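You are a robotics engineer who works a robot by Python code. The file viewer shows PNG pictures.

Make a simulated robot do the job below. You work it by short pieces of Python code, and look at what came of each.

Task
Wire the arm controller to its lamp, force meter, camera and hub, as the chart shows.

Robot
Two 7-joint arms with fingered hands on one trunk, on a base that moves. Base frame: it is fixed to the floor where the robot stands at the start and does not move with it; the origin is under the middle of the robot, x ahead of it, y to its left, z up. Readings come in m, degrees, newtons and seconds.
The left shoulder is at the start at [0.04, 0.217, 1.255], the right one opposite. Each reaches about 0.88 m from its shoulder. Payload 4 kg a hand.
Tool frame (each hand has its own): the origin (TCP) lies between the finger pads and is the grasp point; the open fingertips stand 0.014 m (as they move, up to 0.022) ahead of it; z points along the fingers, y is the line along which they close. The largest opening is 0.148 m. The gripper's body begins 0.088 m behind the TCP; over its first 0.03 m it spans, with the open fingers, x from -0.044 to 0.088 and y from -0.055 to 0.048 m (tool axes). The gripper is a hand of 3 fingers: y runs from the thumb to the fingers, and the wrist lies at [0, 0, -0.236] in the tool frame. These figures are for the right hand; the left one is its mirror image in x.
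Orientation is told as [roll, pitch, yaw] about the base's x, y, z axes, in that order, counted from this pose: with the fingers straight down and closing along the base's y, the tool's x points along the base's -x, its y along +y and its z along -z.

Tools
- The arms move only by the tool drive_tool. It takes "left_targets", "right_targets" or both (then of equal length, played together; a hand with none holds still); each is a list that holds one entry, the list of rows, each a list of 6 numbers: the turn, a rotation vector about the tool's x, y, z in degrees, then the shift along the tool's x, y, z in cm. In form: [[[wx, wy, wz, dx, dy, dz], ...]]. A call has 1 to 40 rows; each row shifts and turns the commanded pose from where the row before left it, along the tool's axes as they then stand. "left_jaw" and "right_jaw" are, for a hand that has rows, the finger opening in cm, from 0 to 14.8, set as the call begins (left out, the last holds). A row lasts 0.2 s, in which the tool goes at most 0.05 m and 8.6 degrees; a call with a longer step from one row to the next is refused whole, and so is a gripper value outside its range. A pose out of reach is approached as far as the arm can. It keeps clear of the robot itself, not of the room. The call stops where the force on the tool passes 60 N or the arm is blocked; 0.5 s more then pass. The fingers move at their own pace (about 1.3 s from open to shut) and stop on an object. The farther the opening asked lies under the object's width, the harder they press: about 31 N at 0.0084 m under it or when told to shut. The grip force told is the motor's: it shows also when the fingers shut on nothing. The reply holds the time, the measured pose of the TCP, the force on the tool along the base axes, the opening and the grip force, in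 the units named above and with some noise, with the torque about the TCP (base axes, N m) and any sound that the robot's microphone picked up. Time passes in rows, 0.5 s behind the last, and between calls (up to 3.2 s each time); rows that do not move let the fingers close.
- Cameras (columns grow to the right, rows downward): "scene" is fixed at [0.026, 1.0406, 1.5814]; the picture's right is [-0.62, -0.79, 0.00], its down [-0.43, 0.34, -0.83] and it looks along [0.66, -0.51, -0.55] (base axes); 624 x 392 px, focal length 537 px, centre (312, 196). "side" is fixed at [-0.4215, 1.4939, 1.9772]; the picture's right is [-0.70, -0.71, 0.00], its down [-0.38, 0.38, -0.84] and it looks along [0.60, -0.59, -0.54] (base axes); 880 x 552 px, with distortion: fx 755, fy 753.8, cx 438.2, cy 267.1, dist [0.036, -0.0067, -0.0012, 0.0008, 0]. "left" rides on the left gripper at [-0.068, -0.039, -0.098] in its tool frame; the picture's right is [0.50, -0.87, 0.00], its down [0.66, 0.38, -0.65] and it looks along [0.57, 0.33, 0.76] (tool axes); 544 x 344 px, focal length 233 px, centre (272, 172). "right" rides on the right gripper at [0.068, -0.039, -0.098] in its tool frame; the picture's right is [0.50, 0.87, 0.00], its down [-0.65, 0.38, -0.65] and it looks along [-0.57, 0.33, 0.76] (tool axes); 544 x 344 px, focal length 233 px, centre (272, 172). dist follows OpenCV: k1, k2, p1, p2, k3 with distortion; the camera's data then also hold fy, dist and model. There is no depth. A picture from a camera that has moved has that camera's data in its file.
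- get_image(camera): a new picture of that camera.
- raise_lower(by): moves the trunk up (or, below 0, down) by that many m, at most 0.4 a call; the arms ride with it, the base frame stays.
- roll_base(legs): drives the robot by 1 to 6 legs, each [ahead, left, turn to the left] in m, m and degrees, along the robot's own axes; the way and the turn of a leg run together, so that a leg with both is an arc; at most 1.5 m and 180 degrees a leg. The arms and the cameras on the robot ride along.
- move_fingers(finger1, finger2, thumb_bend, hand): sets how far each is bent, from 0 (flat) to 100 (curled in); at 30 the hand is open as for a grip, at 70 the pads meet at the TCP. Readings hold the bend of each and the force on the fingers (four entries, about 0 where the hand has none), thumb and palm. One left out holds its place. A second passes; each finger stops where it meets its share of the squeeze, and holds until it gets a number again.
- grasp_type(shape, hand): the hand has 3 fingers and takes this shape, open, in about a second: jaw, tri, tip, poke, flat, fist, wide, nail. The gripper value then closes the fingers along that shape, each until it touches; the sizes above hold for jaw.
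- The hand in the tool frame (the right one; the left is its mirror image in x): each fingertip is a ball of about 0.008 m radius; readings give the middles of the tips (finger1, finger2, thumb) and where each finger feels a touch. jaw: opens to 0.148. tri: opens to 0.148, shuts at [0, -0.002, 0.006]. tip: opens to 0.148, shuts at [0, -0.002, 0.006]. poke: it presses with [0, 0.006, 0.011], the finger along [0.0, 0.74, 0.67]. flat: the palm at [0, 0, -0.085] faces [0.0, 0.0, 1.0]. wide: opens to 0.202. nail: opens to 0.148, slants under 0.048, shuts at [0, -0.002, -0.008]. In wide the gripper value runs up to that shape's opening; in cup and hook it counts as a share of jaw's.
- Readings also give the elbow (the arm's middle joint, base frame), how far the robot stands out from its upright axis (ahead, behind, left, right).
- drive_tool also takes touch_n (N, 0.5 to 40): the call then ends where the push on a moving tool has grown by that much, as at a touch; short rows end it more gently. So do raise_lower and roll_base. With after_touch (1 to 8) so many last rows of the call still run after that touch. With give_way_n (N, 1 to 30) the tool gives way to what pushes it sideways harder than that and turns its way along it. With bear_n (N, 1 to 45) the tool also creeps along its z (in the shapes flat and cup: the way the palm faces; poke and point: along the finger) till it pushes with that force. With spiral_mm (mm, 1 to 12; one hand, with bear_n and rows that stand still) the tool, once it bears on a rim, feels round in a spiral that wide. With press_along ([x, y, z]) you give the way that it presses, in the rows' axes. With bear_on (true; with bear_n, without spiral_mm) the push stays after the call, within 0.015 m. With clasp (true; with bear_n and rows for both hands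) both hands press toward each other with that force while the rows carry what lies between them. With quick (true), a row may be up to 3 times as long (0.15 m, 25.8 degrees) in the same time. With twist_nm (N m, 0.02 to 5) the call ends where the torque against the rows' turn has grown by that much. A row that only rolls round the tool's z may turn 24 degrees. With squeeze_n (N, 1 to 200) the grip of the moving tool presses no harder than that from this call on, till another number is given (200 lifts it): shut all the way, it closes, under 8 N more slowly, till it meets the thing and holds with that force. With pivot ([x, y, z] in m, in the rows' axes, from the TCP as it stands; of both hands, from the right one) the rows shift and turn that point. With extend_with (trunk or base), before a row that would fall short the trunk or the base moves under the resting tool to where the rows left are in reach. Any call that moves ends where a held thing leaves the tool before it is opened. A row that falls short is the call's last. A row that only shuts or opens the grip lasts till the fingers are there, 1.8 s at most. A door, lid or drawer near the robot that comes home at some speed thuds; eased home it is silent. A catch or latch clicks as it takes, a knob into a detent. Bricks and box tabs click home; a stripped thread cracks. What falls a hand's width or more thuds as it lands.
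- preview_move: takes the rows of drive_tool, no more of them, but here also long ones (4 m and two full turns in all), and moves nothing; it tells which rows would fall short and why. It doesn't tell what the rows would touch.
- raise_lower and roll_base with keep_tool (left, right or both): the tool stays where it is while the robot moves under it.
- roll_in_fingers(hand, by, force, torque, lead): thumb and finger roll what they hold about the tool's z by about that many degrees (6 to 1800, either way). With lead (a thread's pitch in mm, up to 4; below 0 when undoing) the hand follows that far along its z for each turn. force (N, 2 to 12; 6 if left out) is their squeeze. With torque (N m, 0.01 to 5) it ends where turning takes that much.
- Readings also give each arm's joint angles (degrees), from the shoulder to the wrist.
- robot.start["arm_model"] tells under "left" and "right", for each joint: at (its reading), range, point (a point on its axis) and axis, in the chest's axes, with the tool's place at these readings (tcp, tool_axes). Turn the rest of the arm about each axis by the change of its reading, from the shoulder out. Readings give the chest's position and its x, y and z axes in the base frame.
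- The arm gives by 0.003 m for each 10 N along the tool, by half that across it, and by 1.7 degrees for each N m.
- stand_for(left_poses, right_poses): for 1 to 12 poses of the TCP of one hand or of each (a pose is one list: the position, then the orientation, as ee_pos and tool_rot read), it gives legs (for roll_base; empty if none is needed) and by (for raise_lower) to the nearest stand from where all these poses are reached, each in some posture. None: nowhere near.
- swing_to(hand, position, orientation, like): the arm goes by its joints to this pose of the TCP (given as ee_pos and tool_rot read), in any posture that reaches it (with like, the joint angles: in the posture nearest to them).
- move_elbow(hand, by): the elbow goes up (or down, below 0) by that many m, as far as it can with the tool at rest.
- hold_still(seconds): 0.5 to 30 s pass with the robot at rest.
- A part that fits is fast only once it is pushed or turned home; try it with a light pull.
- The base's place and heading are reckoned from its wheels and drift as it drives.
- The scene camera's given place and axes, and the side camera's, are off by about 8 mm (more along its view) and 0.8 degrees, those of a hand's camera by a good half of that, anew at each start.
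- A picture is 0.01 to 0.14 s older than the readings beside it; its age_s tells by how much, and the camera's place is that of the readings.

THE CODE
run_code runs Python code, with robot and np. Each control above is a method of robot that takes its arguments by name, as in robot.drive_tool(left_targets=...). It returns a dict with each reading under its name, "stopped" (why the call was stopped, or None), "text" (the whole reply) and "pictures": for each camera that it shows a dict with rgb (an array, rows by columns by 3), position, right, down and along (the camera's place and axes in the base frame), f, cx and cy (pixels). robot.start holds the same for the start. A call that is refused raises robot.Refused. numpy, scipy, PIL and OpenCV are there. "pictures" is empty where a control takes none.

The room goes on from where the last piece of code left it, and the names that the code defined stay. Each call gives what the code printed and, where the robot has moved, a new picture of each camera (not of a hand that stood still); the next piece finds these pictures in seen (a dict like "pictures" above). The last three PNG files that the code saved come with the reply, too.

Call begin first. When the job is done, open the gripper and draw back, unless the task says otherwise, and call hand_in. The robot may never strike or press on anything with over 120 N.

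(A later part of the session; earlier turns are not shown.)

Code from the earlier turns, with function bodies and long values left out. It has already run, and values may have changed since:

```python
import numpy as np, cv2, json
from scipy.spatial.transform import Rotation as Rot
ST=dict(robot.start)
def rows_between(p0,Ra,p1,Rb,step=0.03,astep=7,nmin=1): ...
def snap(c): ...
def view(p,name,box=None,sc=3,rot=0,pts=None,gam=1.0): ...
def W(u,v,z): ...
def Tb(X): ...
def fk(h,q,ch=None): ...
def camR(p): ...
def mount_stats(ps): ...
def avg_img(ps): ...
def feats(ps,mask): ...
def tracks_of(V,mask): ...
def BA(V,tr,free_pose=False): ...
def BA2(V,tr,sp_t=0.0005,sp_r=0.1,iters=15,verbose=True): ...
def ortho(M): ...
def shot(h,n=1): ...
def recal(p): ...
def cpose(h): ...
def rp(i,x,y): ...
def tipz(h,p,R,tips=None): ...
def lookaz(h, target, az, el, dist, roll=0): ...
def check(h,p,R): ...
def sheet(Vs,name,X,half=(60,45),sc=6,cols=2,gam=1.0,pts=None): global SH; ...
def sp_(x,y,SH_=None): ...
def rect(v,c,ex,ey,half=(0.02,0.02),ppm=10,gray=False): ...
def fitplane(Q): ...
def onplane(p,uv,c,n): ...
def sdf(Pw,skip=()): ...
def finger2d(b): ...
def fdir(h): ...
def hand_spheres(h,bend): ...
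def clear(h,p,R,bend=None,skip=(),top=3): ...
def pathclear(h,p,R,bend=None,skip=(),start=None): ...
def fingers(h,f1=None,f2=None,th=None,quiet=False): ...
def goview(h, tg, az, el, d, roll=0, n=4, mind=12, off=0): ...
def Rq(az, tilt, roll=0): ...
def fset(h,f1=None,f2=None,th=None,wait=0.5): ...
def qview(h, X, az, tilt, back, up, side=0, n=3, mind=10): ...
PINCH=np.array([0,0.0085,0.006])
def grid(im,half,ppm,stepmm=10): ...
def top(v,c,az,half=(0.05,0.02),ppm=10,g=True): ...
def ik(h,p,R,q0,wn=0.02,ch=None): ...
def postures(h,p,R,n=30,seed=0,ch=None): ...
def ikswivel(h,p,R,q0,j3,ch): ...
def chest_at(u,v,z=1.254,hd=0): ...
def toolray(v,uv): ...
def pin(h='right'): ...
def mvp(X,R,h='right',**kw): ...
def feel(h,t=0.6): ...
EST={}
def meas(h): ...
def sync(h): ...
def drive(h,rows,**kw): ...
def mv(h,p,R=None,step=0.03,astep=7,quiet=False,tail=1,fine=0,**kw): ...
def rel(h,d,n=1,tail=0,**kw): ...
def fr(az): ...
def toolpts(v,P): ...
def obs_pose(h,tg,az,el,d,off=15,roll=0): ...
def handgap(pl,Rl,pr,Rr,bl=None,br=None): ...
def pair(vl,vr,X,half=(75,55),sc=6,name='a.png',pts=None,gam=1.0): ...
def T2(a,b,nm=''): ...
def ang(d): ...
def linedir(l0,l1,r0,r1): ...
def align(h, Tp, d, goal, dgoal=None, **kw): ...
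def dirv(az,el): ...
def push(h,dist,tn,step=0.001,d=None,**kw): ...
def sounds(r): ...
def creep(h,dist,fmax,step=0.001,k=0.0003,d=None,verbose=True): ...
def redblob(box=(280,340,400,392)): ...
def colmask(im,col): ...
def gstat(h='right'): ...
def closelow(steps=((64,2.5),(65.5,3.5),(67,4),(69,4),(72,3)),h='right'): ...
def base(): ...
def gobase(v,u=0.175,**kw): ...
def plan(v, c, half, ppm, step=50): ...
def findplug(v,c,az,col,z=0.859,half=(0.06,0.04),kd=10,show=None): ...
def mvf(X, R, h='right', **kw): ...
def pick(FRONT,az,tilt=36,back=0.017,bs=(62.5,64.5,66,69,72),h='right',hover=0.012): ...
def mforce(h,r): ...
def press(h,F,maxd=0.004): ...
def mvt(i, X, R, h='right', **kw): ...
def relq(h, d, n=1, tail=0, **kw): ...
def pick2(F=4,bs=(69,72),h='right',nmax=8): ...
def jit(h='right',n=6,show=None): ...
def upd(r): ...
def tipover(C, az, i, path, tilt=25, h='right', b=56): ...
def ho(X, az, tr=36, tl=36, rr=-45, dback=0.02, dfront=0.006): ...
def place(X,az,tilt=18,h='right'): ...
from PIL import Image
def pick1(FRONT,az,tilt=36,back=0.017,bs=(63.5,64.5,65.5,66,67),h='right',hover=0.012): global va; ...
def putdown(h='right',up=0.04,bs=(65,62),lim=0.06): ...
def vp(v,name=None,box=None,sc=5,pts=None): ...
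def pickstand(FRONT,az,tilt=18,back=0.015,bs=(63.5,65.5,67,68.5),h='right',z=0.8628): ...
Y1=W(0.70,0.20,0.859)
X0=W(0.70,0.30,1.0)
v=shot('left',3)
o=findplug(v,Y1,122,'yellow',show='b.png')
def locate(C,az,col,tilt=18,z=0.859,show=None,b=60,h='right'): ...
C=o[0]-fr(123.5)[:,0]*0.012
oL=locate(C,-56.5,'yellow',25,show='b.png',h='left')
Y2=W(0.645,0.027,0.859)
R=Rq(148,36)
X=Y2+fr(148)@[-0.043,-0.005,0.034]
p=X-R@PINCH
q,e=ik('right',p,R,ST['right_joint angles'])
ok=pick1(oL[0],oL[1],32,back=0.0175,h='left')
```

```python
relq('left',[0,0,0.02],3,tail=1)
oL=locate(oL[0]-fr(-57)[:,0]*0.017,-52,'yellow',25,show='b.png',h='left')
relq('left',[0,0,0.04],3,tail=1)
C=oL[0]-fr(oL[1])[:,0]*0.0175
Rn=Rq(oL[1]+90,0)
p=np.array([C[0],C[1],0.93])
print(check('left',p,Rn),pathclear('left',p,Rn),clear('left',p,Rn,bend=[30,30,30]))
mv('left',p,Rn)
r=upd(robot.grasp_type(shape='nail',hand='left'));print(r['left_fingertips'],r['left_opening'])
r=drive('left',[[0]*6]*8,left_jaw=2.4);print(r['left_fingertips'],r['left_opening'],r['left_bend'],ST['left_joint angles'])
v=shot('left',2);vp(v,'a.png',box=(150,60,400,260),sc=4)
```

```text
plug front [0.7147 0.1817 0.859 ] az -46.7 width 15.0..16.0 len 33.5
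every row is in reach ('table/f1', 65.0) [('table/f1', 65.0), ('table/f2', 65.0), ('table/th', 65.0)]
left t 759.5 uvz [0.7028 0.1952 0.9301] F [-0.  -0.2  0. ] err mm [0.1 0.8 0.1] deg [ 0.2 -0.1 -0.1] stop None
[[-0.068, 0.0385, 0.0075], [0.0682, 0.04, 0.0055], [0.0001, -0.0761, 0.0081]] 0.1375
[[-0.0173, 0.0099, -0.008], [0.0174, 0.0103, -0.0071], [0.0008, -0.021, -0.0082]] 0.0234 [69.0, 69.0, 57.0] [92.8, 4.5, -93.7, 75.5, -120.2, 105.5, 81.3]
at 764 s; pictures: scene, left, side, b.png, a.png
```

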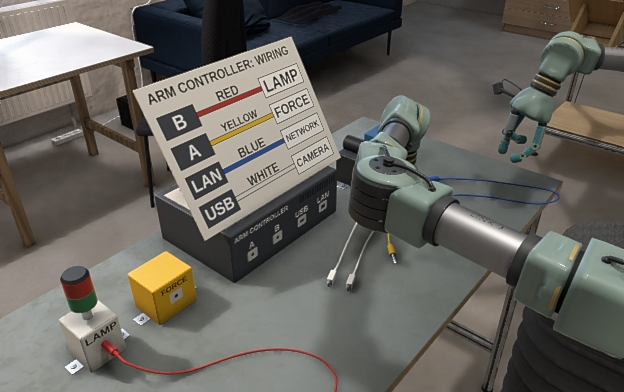

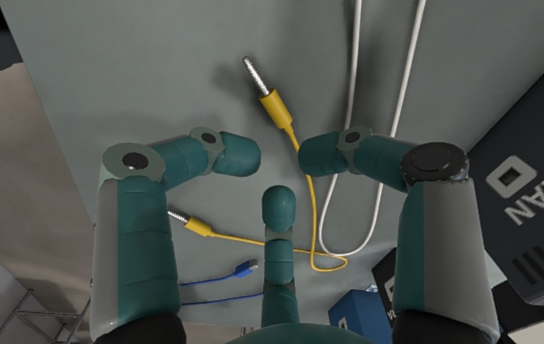

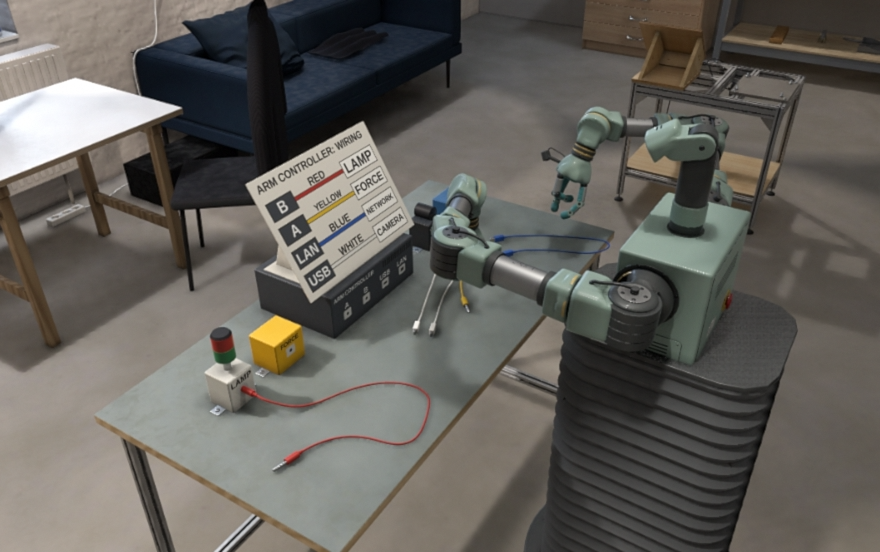

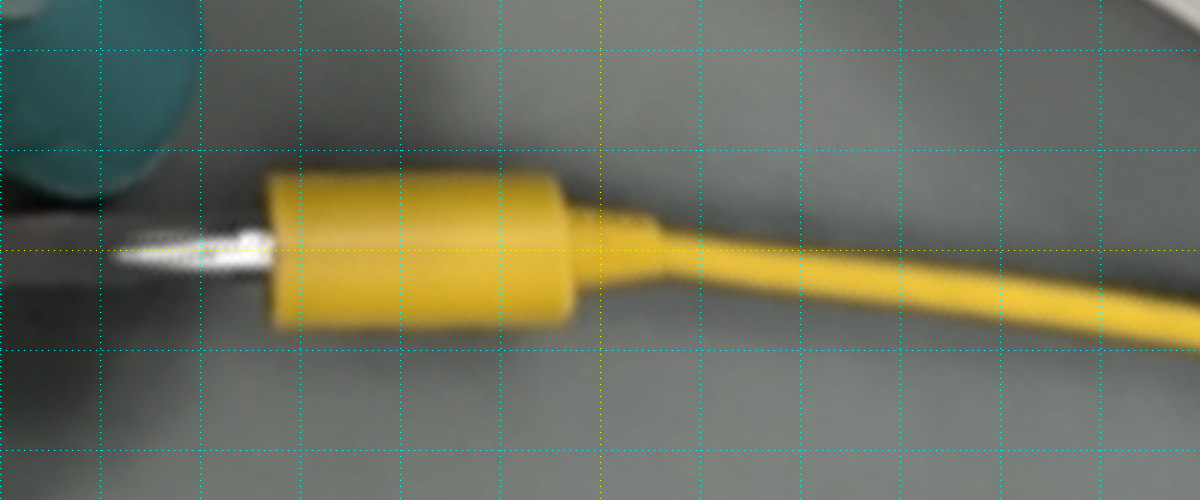

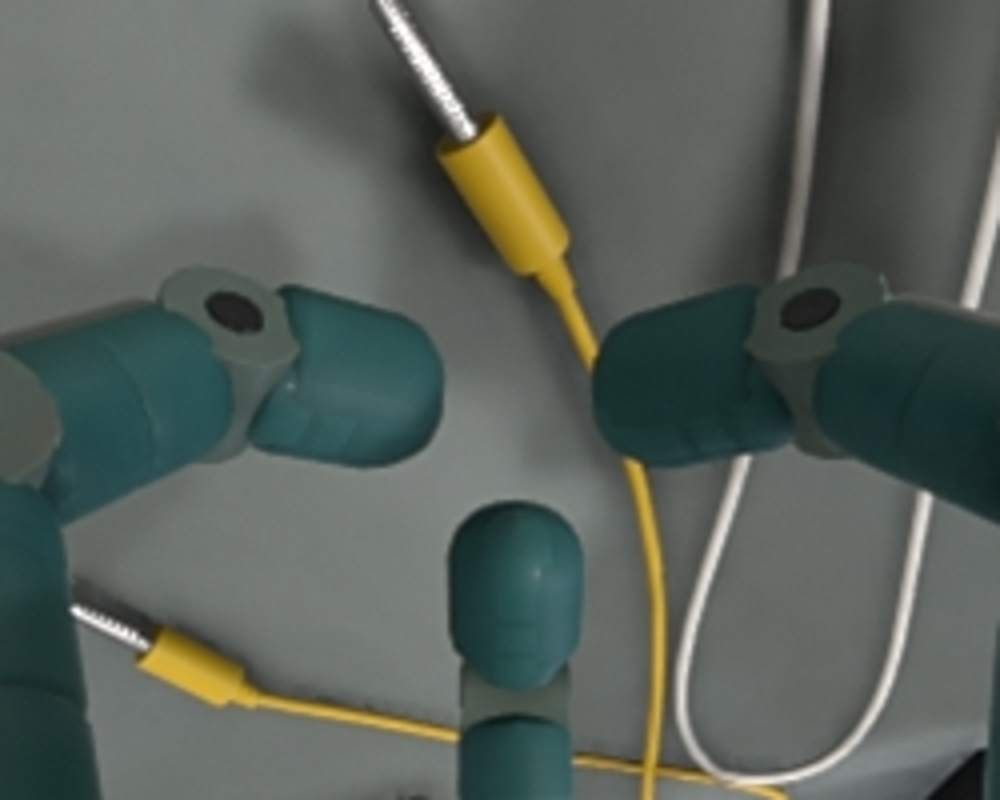

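```python
o2=findplug(v,C,oL[1],'yellow');print(Tb(C))
C=(o2[0]-fr(o2[1])[:,0]*0.016+C)/2
r=drive('left',[[0]*6]*5,left_jaw=3.0);print(r['left_fingertips'],r['left_opening'])
t=np.array(r['left_fingertips']);ym=(t[0,1]+t[2,1])/2;print(ym)
p=np.array([C[0],C[1],0.868])-Rn@[0,ym,0]
mv('left',p+[0,0,0.012],Rn,quiet=True);mv('left',p,Rn,step=0.005,quiet=True,touch_n=3)
r=relq('left',[0,0,-0.02],16,touch_n=2);print(Tb(cpose('left')[0]),r['stopped'],ST['left_finger forces'],ST.get('left_touch'))
va=shot('left',2);vp(va,'a.png',box=(170,80,380,260),sc=5)
```

```text
plug front [0.7161 0.1808 0.859 ] az -45.7 width 13.5..15.2 len 34.2
[0.7027 0.1944 0.859 ]
[[-0.0206, 0.0104, -0.0084], [0.0197, 0.0117, -0.0082], [0.0, -0.0232, -0.0081]] 0.029
-0.0063999999999999994
[0.7    0.1882 0.8495] stopped in row 16 (left hand): the force on the tool changed by as much as was asked; the commanded pose now lies on the row's line, as far along as the tool got [0.5, 0.6, 0.0, 0.0, 0.1, 0.0] [[-0.0174, 0.0112, -0.0001], [0.0173, 0.0092, 0.0002], None]
at 772 s; pictures: scene, left, side, a.png
```

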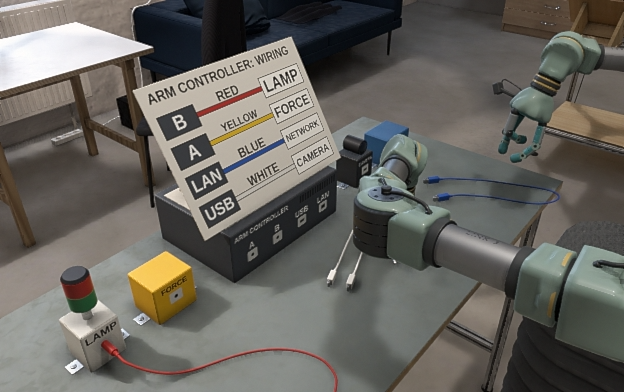

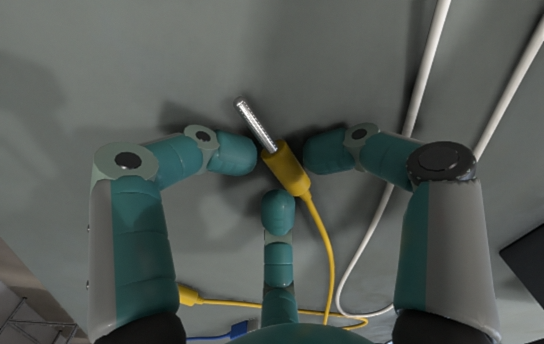

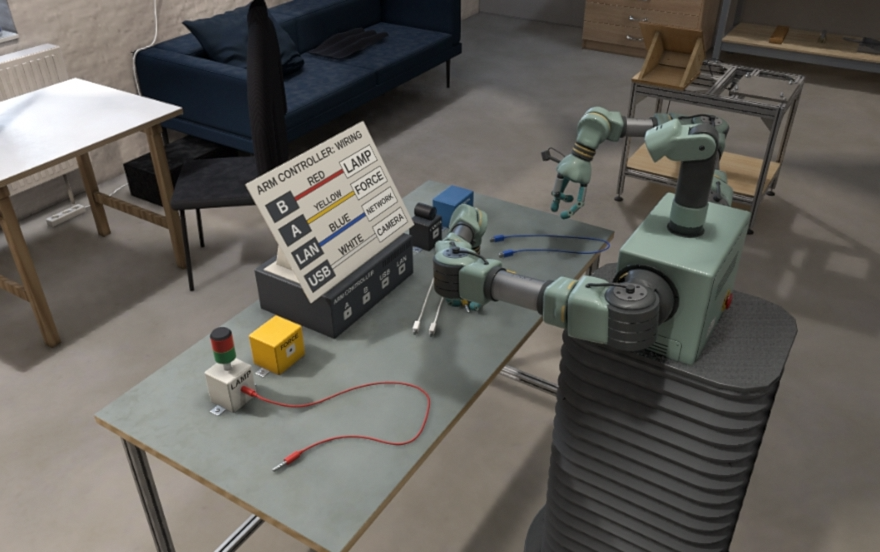

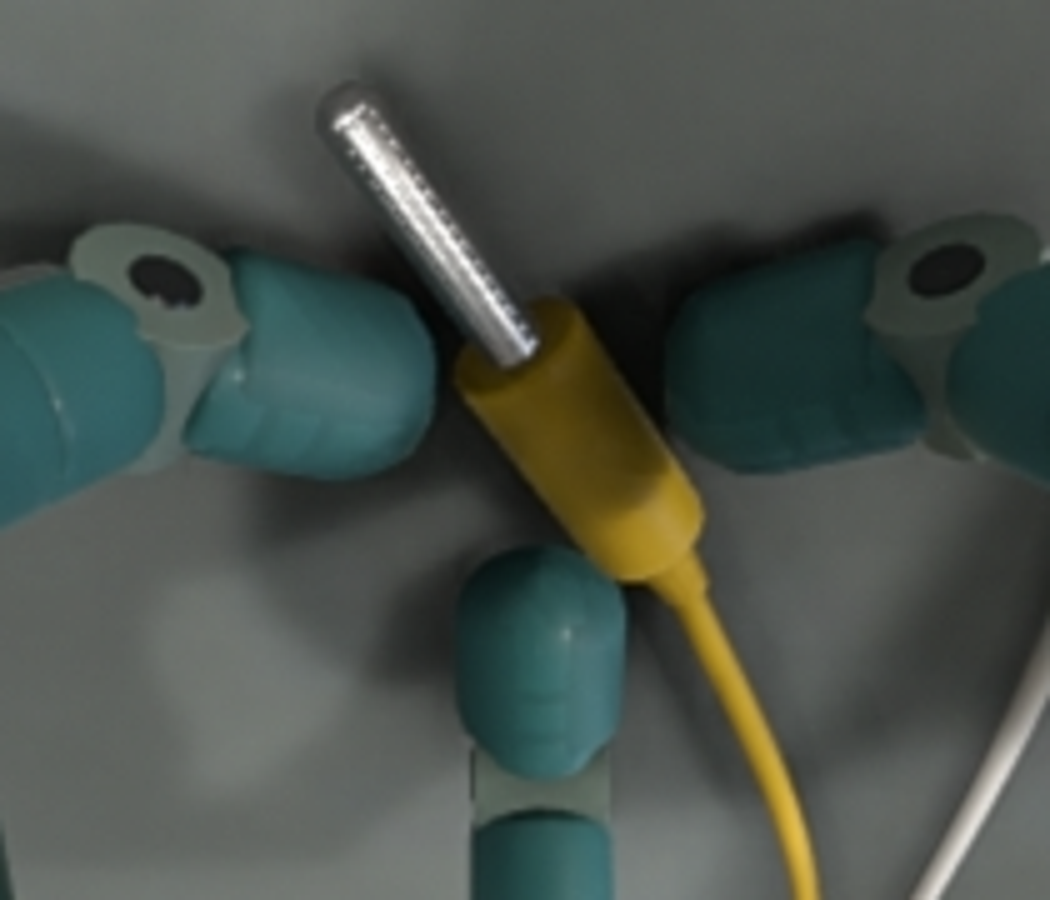

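```python
r=drive('left',[[0]*6]*8,left_jaw=0,squeeze_n=5,bear_n=3);print(r['left_fingertips'],r['left_opening'],r['left_finger forces'],r['left_grasp_force'],r['stopped'])
va=shot('left',2)
r=relq('left',[0,0,0.014],4,tail=2);print(r['left_fingertips'],r['left_opening'],r['left_finger forces'],r['left_grasp_force'],r['stopped'],ST.get('left_touch'))
vb=shot('left',2);Image.fromarray(np.hstack([vp(va),vp(vb)])).save('pick.png')
```

```text
[[-0.0134, 0.0075, -0.0085], [0.0136, 0.0077, -0.0089], [0.0003, -0.0178, -0.0092]] 0.019 [1.5, 5.3, 0.0, 0.0, 5.4, 0.0] 5.3 None
[[-0.0134, 0.0075, -0.0085], [0.0147, 0.0078, -0.0083], [0.0003, -0.0178, -0.0092]] 0.0186 [1.2, 3.4, 0.0, 0.0, 4.2, 0.0] 4.7 None [[-0.0132, 0.0007, -0.0073], [0.0122, 0.0012, -0.0072], [0.0004, -0.0122, -0.0074]]
at 776 s; pictures: scene, left, side, pick.png
```

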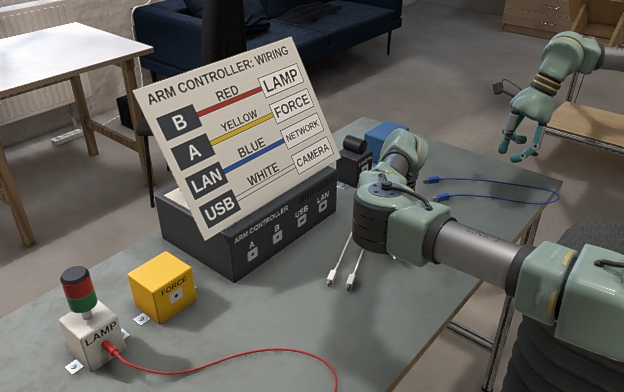

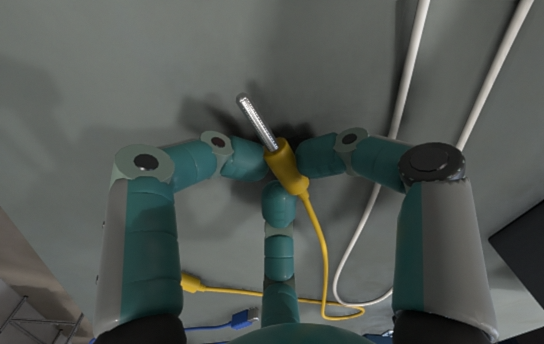

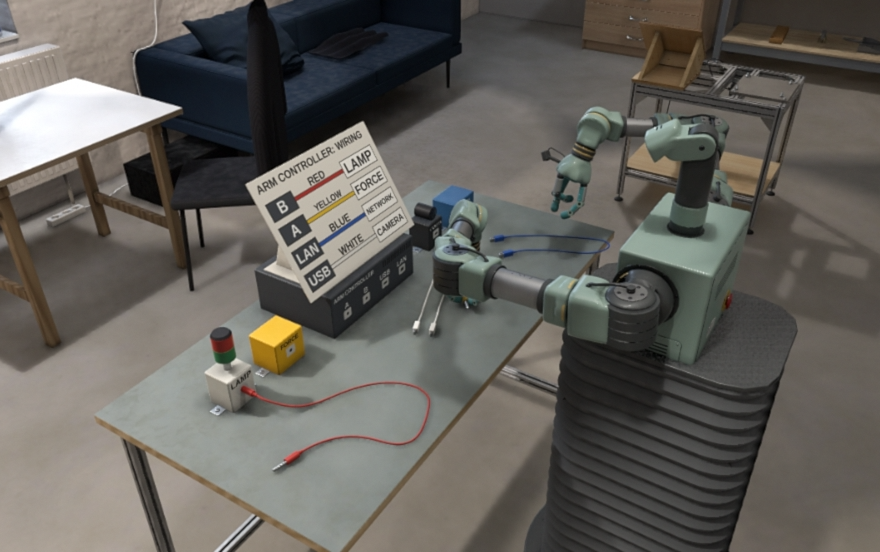

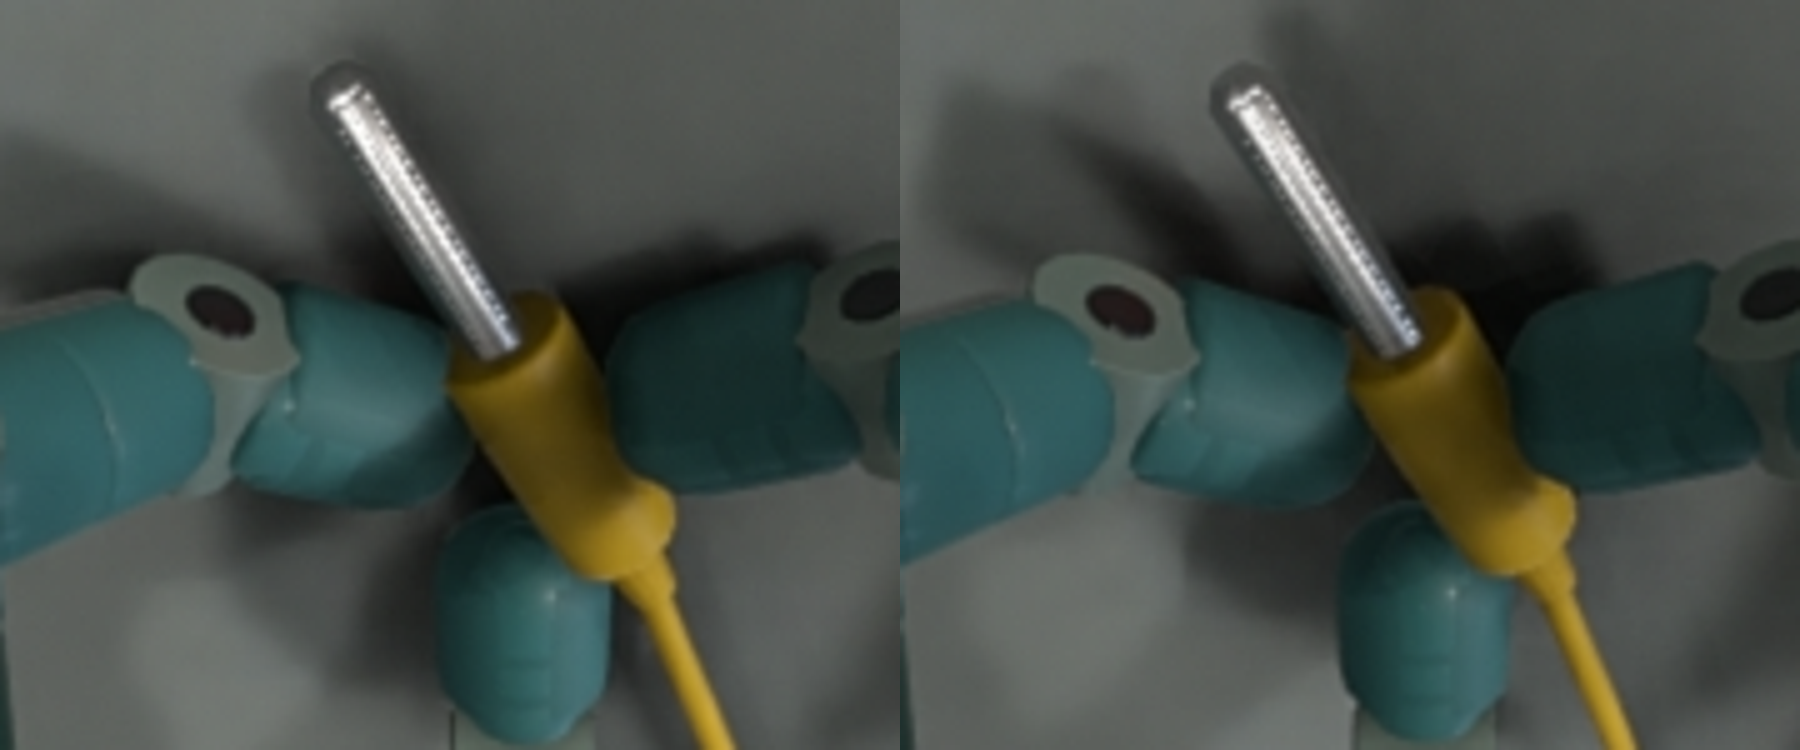

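```python
R=Rq(60,25);X=W(0.78,-0.05,0.93);p=X-R@PINCH
print(check('right',p,R),pathclear('right',p,R),handgap(*cpose('left'),p,R))
mvf(X,R)
v=shot('right',4)
Image.fromarray(plan(v,W(0.82,-0.01,0.853),(0.1,0.07),9)).save('a.png')
```

```text
every row is in reach ('table/f1', 69.8) 177
right t 778.6 uvz [ 0.7832 -0.0457  0.9396] F [1.6 0.5 0.5] err mm [ 0.6 -0.2  0.6] deg [-0.2  0.1 -0.3] stop None
at 779 s; pictures: scene, right, side, a.png
```

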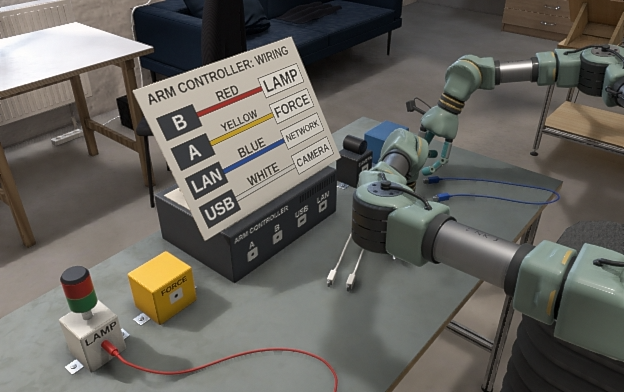

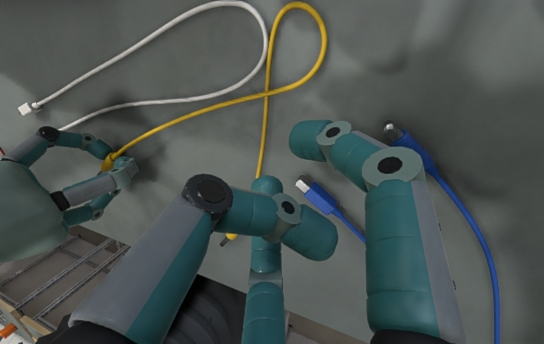

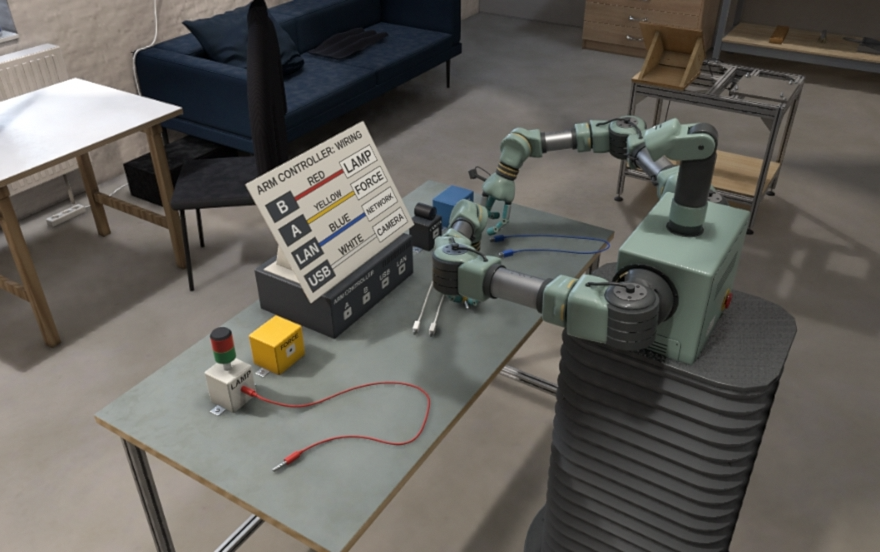

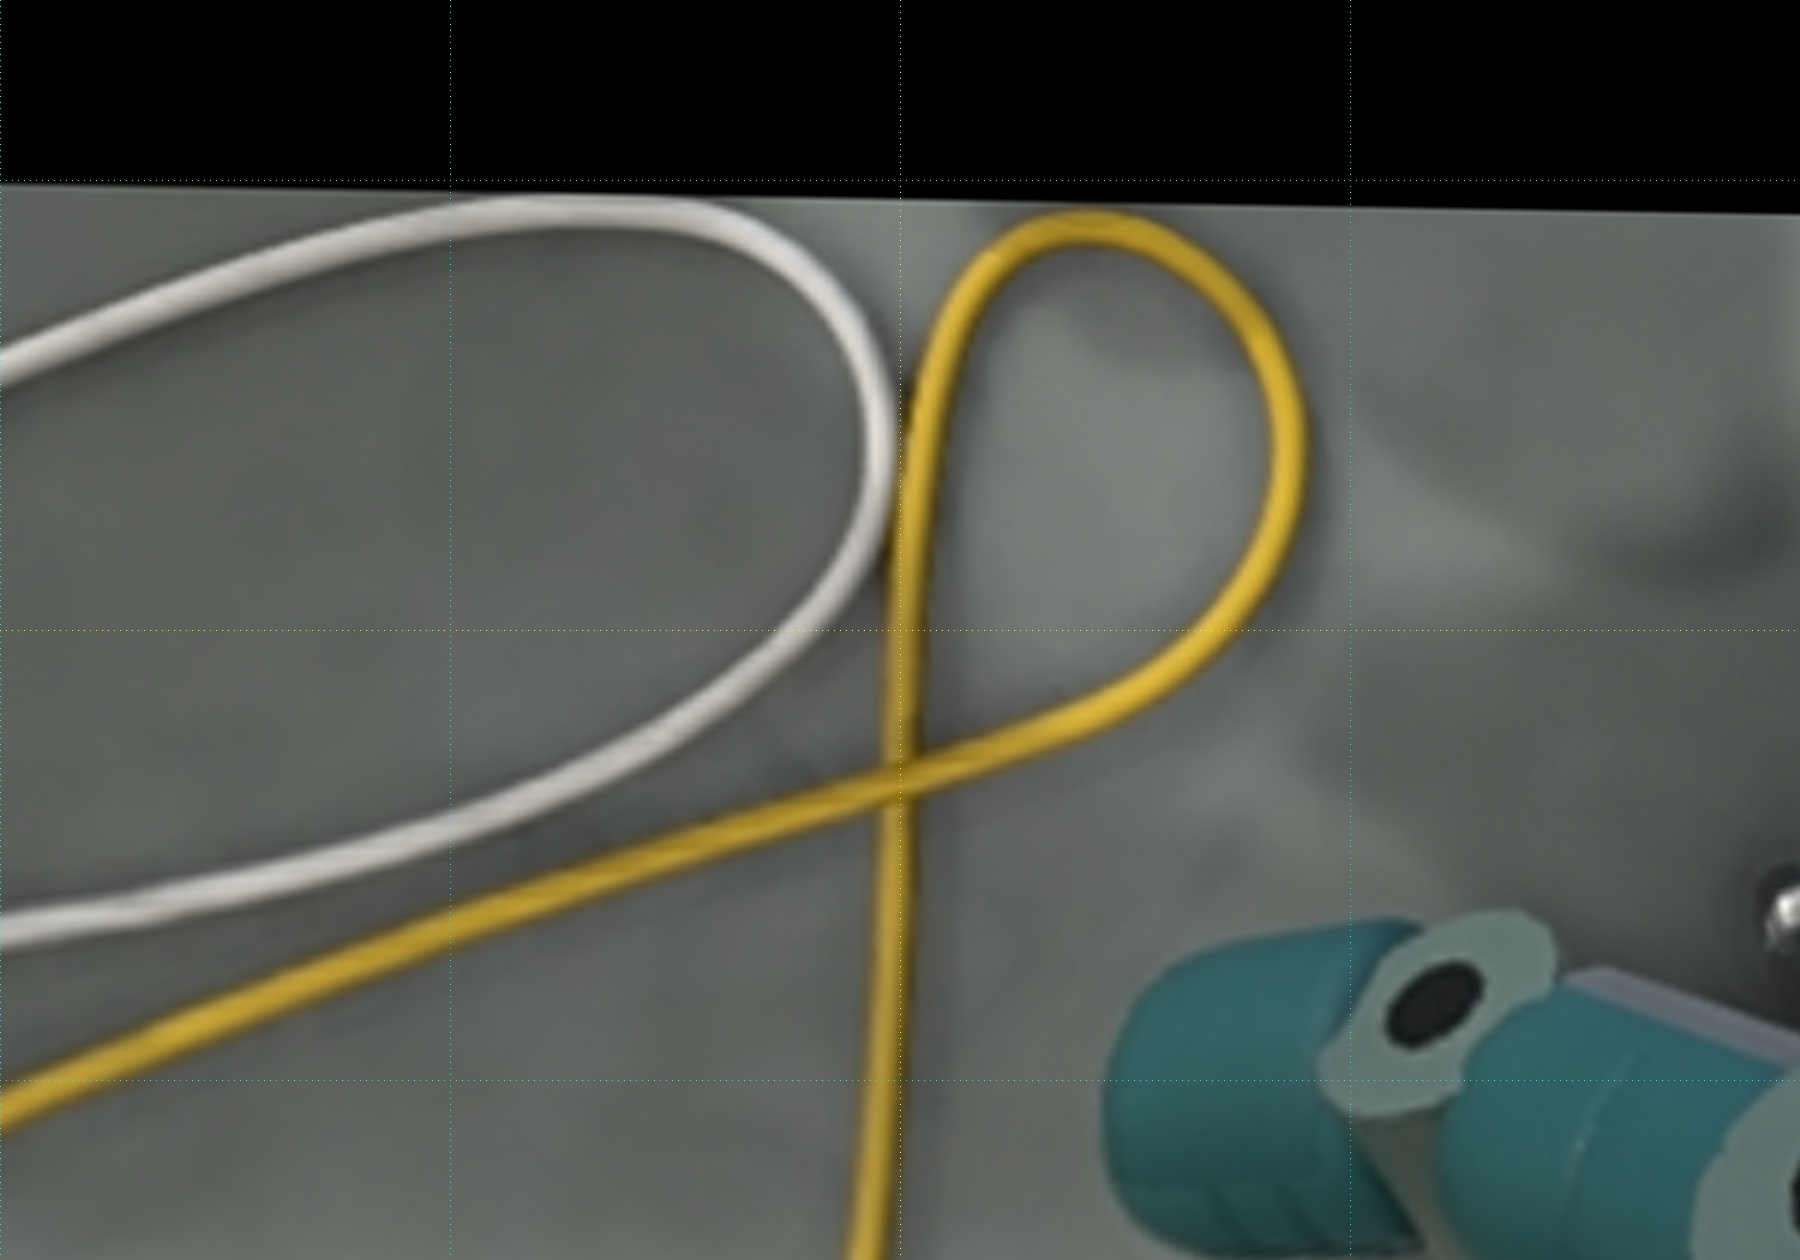

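```python
def nailshape(h,jaw=3.0):
    upd(robot.grasp_type(shape='nail',hand=h));r=drive(h,[[0]*6]*8,**{h+'_jaw':jaw});print(r[h+'_fingertips'],r[h+'_opening'])
def nailpick(h,C,R,lift=0.014,sq=5):
    t=np.array(ST[h+'_fingertips']);ym=((t[0,1]+t[1,1])/2+t[2,1])/2
    p=np.array([C[0],C[1],0.866])-R@[0,ym,0]
    mv(h,p+[0,0,0.014],R,quiet=True);mv(h,p,R,step=0.005,quiet=True,touch_n=3)
    r=relq(h,[0,0,-0.02],16,touch_n=2);z=cpose(h)[0][2];print('touch z',z,ST[h+'_finger forces'])
    va=shot(h,2)
    if z>0.8535: vp(va,'pick.png');print('too high');return False
    r=drive(h,[[0]*6]*8,squeeze_n=sq,bear_n=3,**{h+'_jaw':0});print(r[h+'_opening'],r[h+'_finger forces'],r['stopped'])
    r=relq(h,[0,0,lift],4,tail=2);print(r[h+'_opening'],r[h+'_finger forces'],r['stopped'],ST.get(h+'_touch'))
    Image.fromarray(np.hstack([vp(va),vp(shot(h,2))])).save('pick.png')
    return r[h+'_finger forces'][4]>2
Rr=Rq(58,0);C2=Y2-fr(148)[:,0]*0.015;p=np.array([C2[0],C2[1],0.93])
print(check('right',p,Rr),pathclear('right',p,Rr),handgap(*cpose('left'),p,Rr,br=[30,30,30]),handgap(*cpose('left'),p-[0,0,0.08],Rr,br=[63,63,63]))
mv('right',p,Rr)
nailshape('right')
mv('right',p-[0,0,0.03],Rr)
v=shot('right',2);o=findplug(v,Y2,148,'yellow',show='b.png')
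```

```text
every row is in reach ('table/f1', 65.0) 38 53
right t 780.4 uvz [0.6579 0.019  0.9287] F [-0.9 -0.3 -0.9] err mm [ 0.1 -0.  -1.3] deg [-0.2 -0.1 -0.2] stop None
[[0.0197, 0.0113, -0.0082], [-0.0191, 0.0126, -0.0083], [-0.0001, -0.0227, -0.0083]] 0.0296
right t 785.9 uvz [0.6568 0.0206 0.8996] F [-0.1  0.   0.1] err mm [-0.9  1.5 -0.4] deg [-0.2 -0.  -0.2] stop None
plug front [0.6315 0.0304 0.859 ] az 147.3 width 14.2..15.0 len 38.8
at 786 s; pictures: scene, right, side, b.png
```

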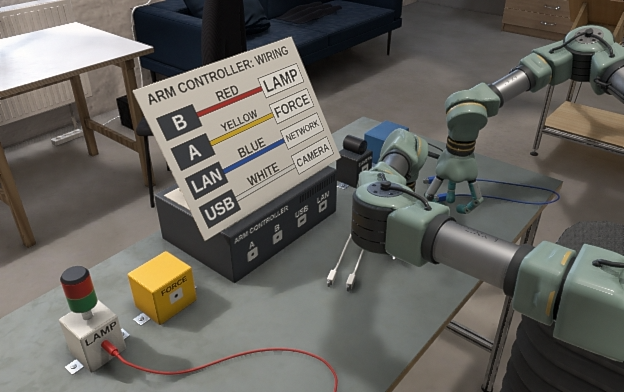

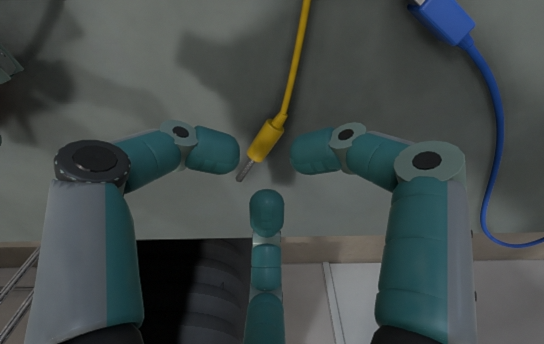

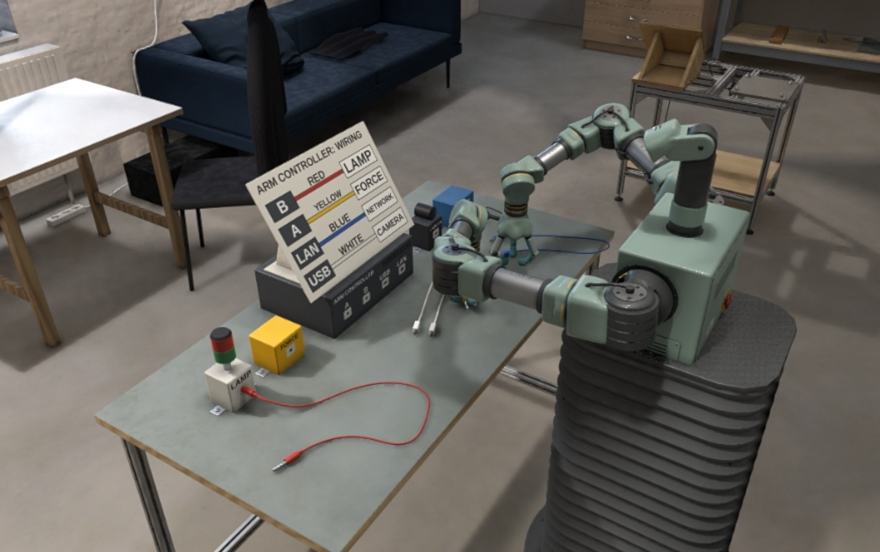

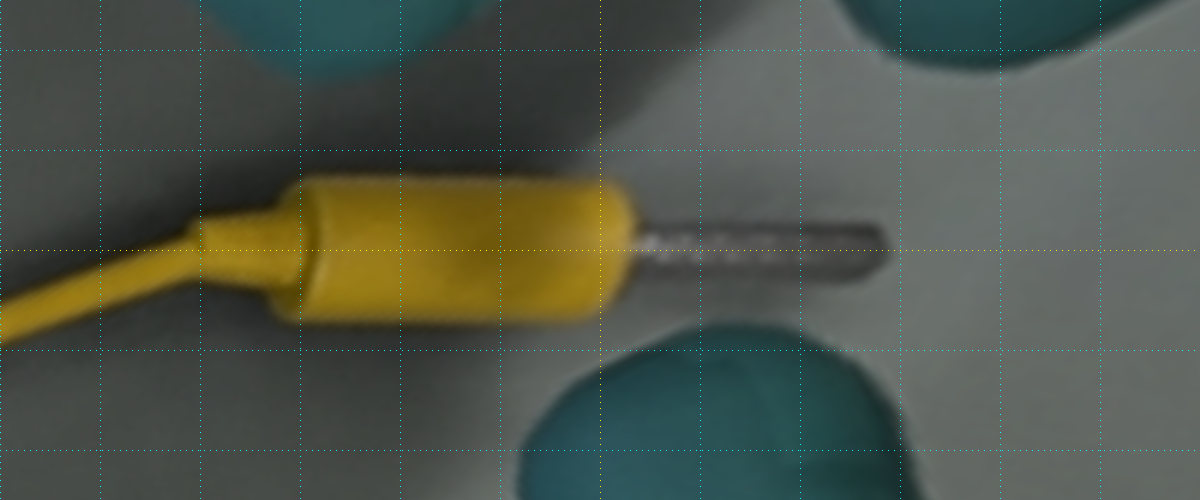

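```python
C2=o[0]-fr(o[1])[:,0]*0.016;Rr=Rq(o[1]-90,0)
print(nailpick('right',C2,Rr))
print(ST['left_finger forces'],ST['right_joint angles'],ST['left_joint angles'])
```

```text
touch z 0.8501399998625498 [0.0, 0.0, 0.1, 0.1, 0.1, 0.1]
0.0187 [3.2, 3.2, 0.0, 0.0, 6.1, 0.0] None
0.0182 [2.8, 2.5, 0.0, 0.0, 5.3, 0.1] None [[0.0133, 0.0011, -0.0093], [-0.0128, 0.0022, -0.0077], [0.0004, -0.0133, -0.0074]]
True
[1.6, 3.4, 0.0, 0.0, 4.8, 0.0] [102.8, 40.1, -121.0, 108.1, -109.5, 77.4, -14.8] [85.9, 3.3, -95.9, 74.2, -123.4, 99.7, 84.3]
at 796 s; pictures: scene, right, side, pick.png
```

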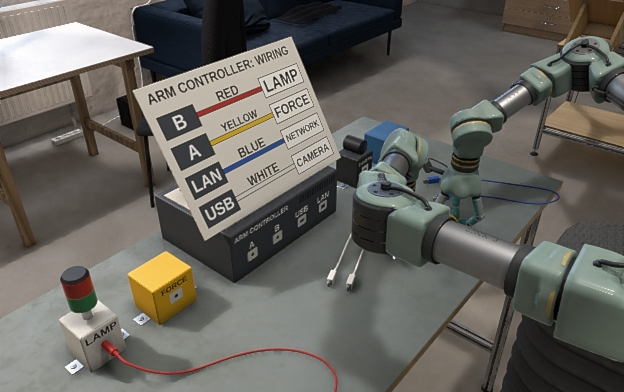

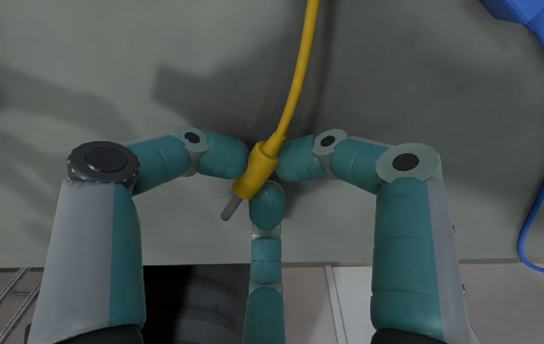

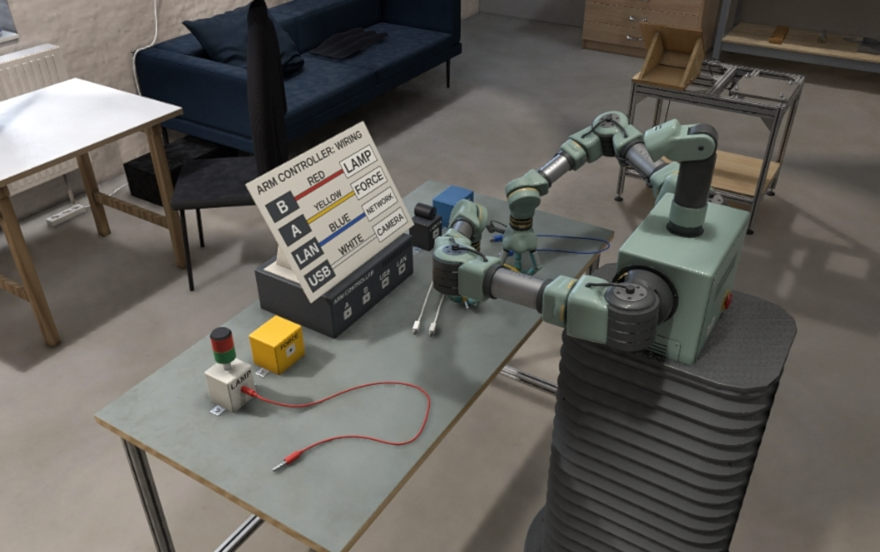

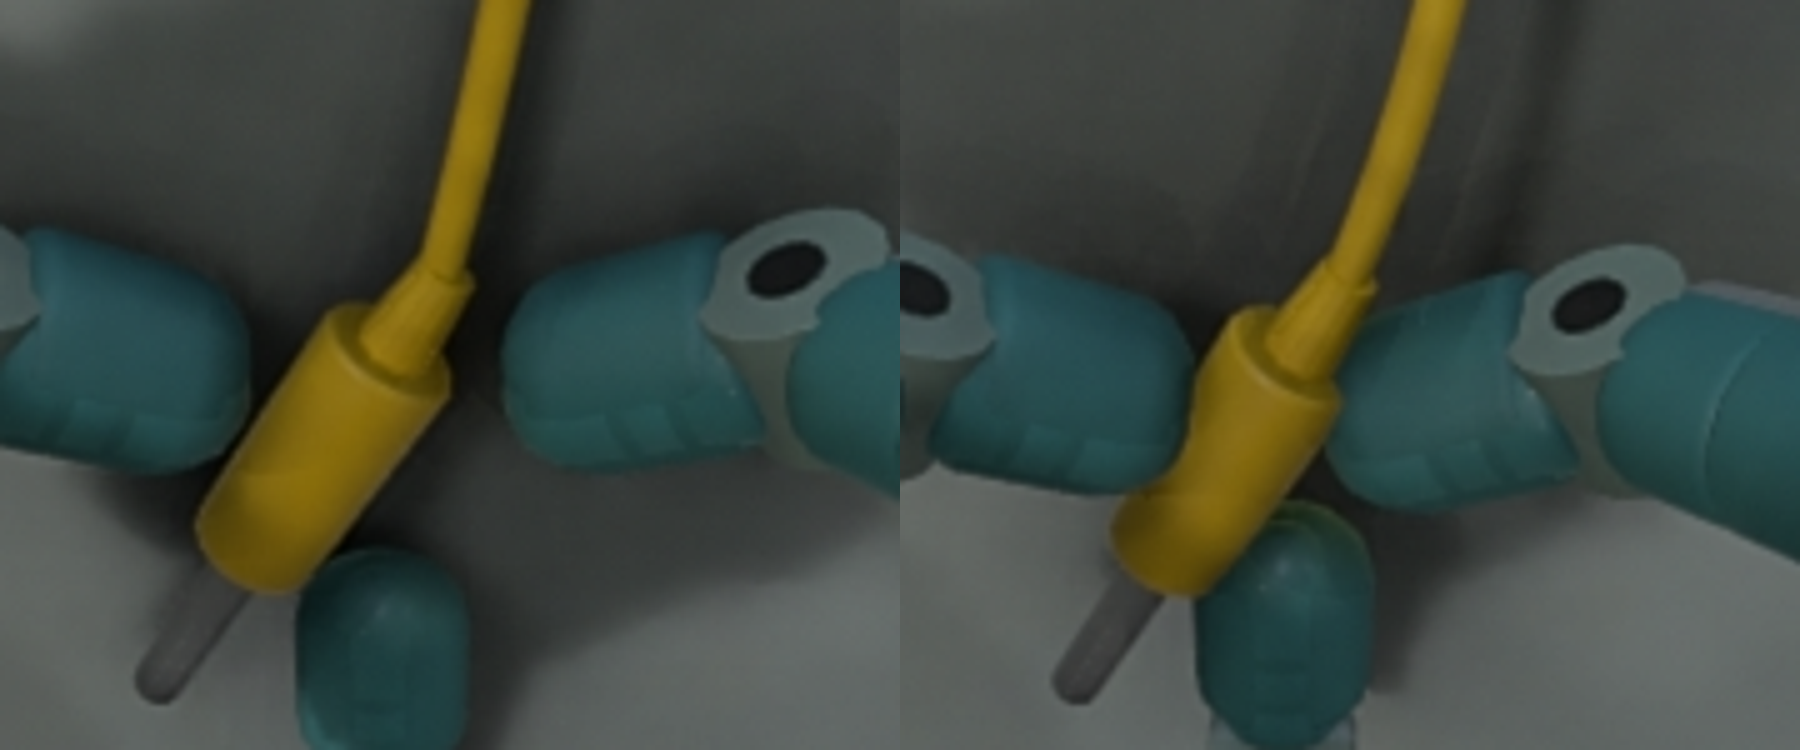

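```python
def mv2(pl,Rl,pr,Rr,step=0.02,astep=6,tail=1,quiet=False,**kw):
    for h in('left','right'):
        if np.linalg.norm(meas(h)[0]-EST[h][0])>0.005: sync(h)
    n=max(len(rows_between(*EST['left'],pl,Rl,step,astep)),len(rows_between(*EST['right'],pr,Rr,step,astep)))
    a=rows_between(*EST['left'],pl,Rl,step,astep,nmin=n)+[[0]*6]*tail;b=rows_between(*EST['right'],pr,Rr,step,astep,nmin=n)+[[0]*6]*tail
    assert len(a)==len(b)<=40
    fl=lambda rows:[[[float(x) for x in row] for row in rows]]
    r=upd(robot.drive_tool(left_targets=fl(a),right_targets=fl(b),**kw))
    for h,p,R in(('left',pl,Rl),('right',pr,Rr)):
        pm,Rm=meas(h)
        EST[h]=(pm,Rm) if r['stopped'] or np.linalg.norm(pm-p)>0.004 else (p+0.25*(pm-p),R)
        if not quiet or r['stopped']: print(h,Tb(pm),'err',(Tb(pm-p)*1000).round(1),'F',Tb(r[h+'_ft_force']).round(1),'ff',r[h+'_finger forces'][:2],r[h+'_finger forces'][4],r['stopped'])
    return r
def gap2(pl,Rl,pr,Rr,bl=None,br=None):
    o=[]
    for t in np.linspace(0,1,12):
        P=[]
        for h,p,R in(('left',pl,Rl),('right',pr,Rr)):
            p0,Ra=EST[h];P+=[p0+(p-p0)*t,Ra@Rot.from_rotvec(Rot.from_matrix(Ra.T@R).as_rotvec()*t).as_matrix()]
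        o.append(handgap(*P,bl,br))
    return min(o)
def big(c,name,box=None,sc=2):
    p=robot.get_image(camera=c)['pictures'][c];view(p,name,box=box,sc=sc);return p
pl,Rl,pr,Rr=W(0.63,0.17,0.93),Rq(43,0),W(0.60,-0.01,0.93),Rq(50,0)
print(gap2(pl,Rl,pr,Rr),check('left',pl,Rl),check('right',pr,Rr))
mv2(pl,Rl,pr,Rr,step=0.012)
r=upd(robot.raise_lower(by=0.12));sync('left');sync('right');print(r['stopped'],ST['chest position'],Tb(EST['left'][0]),ST['left_finger forces'],ST['right_finger forces'])
big('scene','a.png',(250,80,624,330),4);
```

```text
60 every row is in reach every row is in reach
left [0.6303 0.1707 0.9295] err [ 0.3  0.7 -0.5] F [-0.3  0.4  0.7] ff [1.6, 3.3] 4.8 None
right [ 0.6    -0.0093  0.9276] err [-0.   0.7 -2.4] F [-0.3 -0.1 -0.2] ff [2.8, 2.4] 5.3 None
None [0.1181, 0.272, 1.2832] [0.6315 0.1705 1.0503] [1.6, 3.4, 0.1, 0.1, 4.8, 0.0] [2.7, 3.1, 0.1, 0.0, 5.7, 0.1]
at 801 s; pictures: scene, right, left, side, a.png
```

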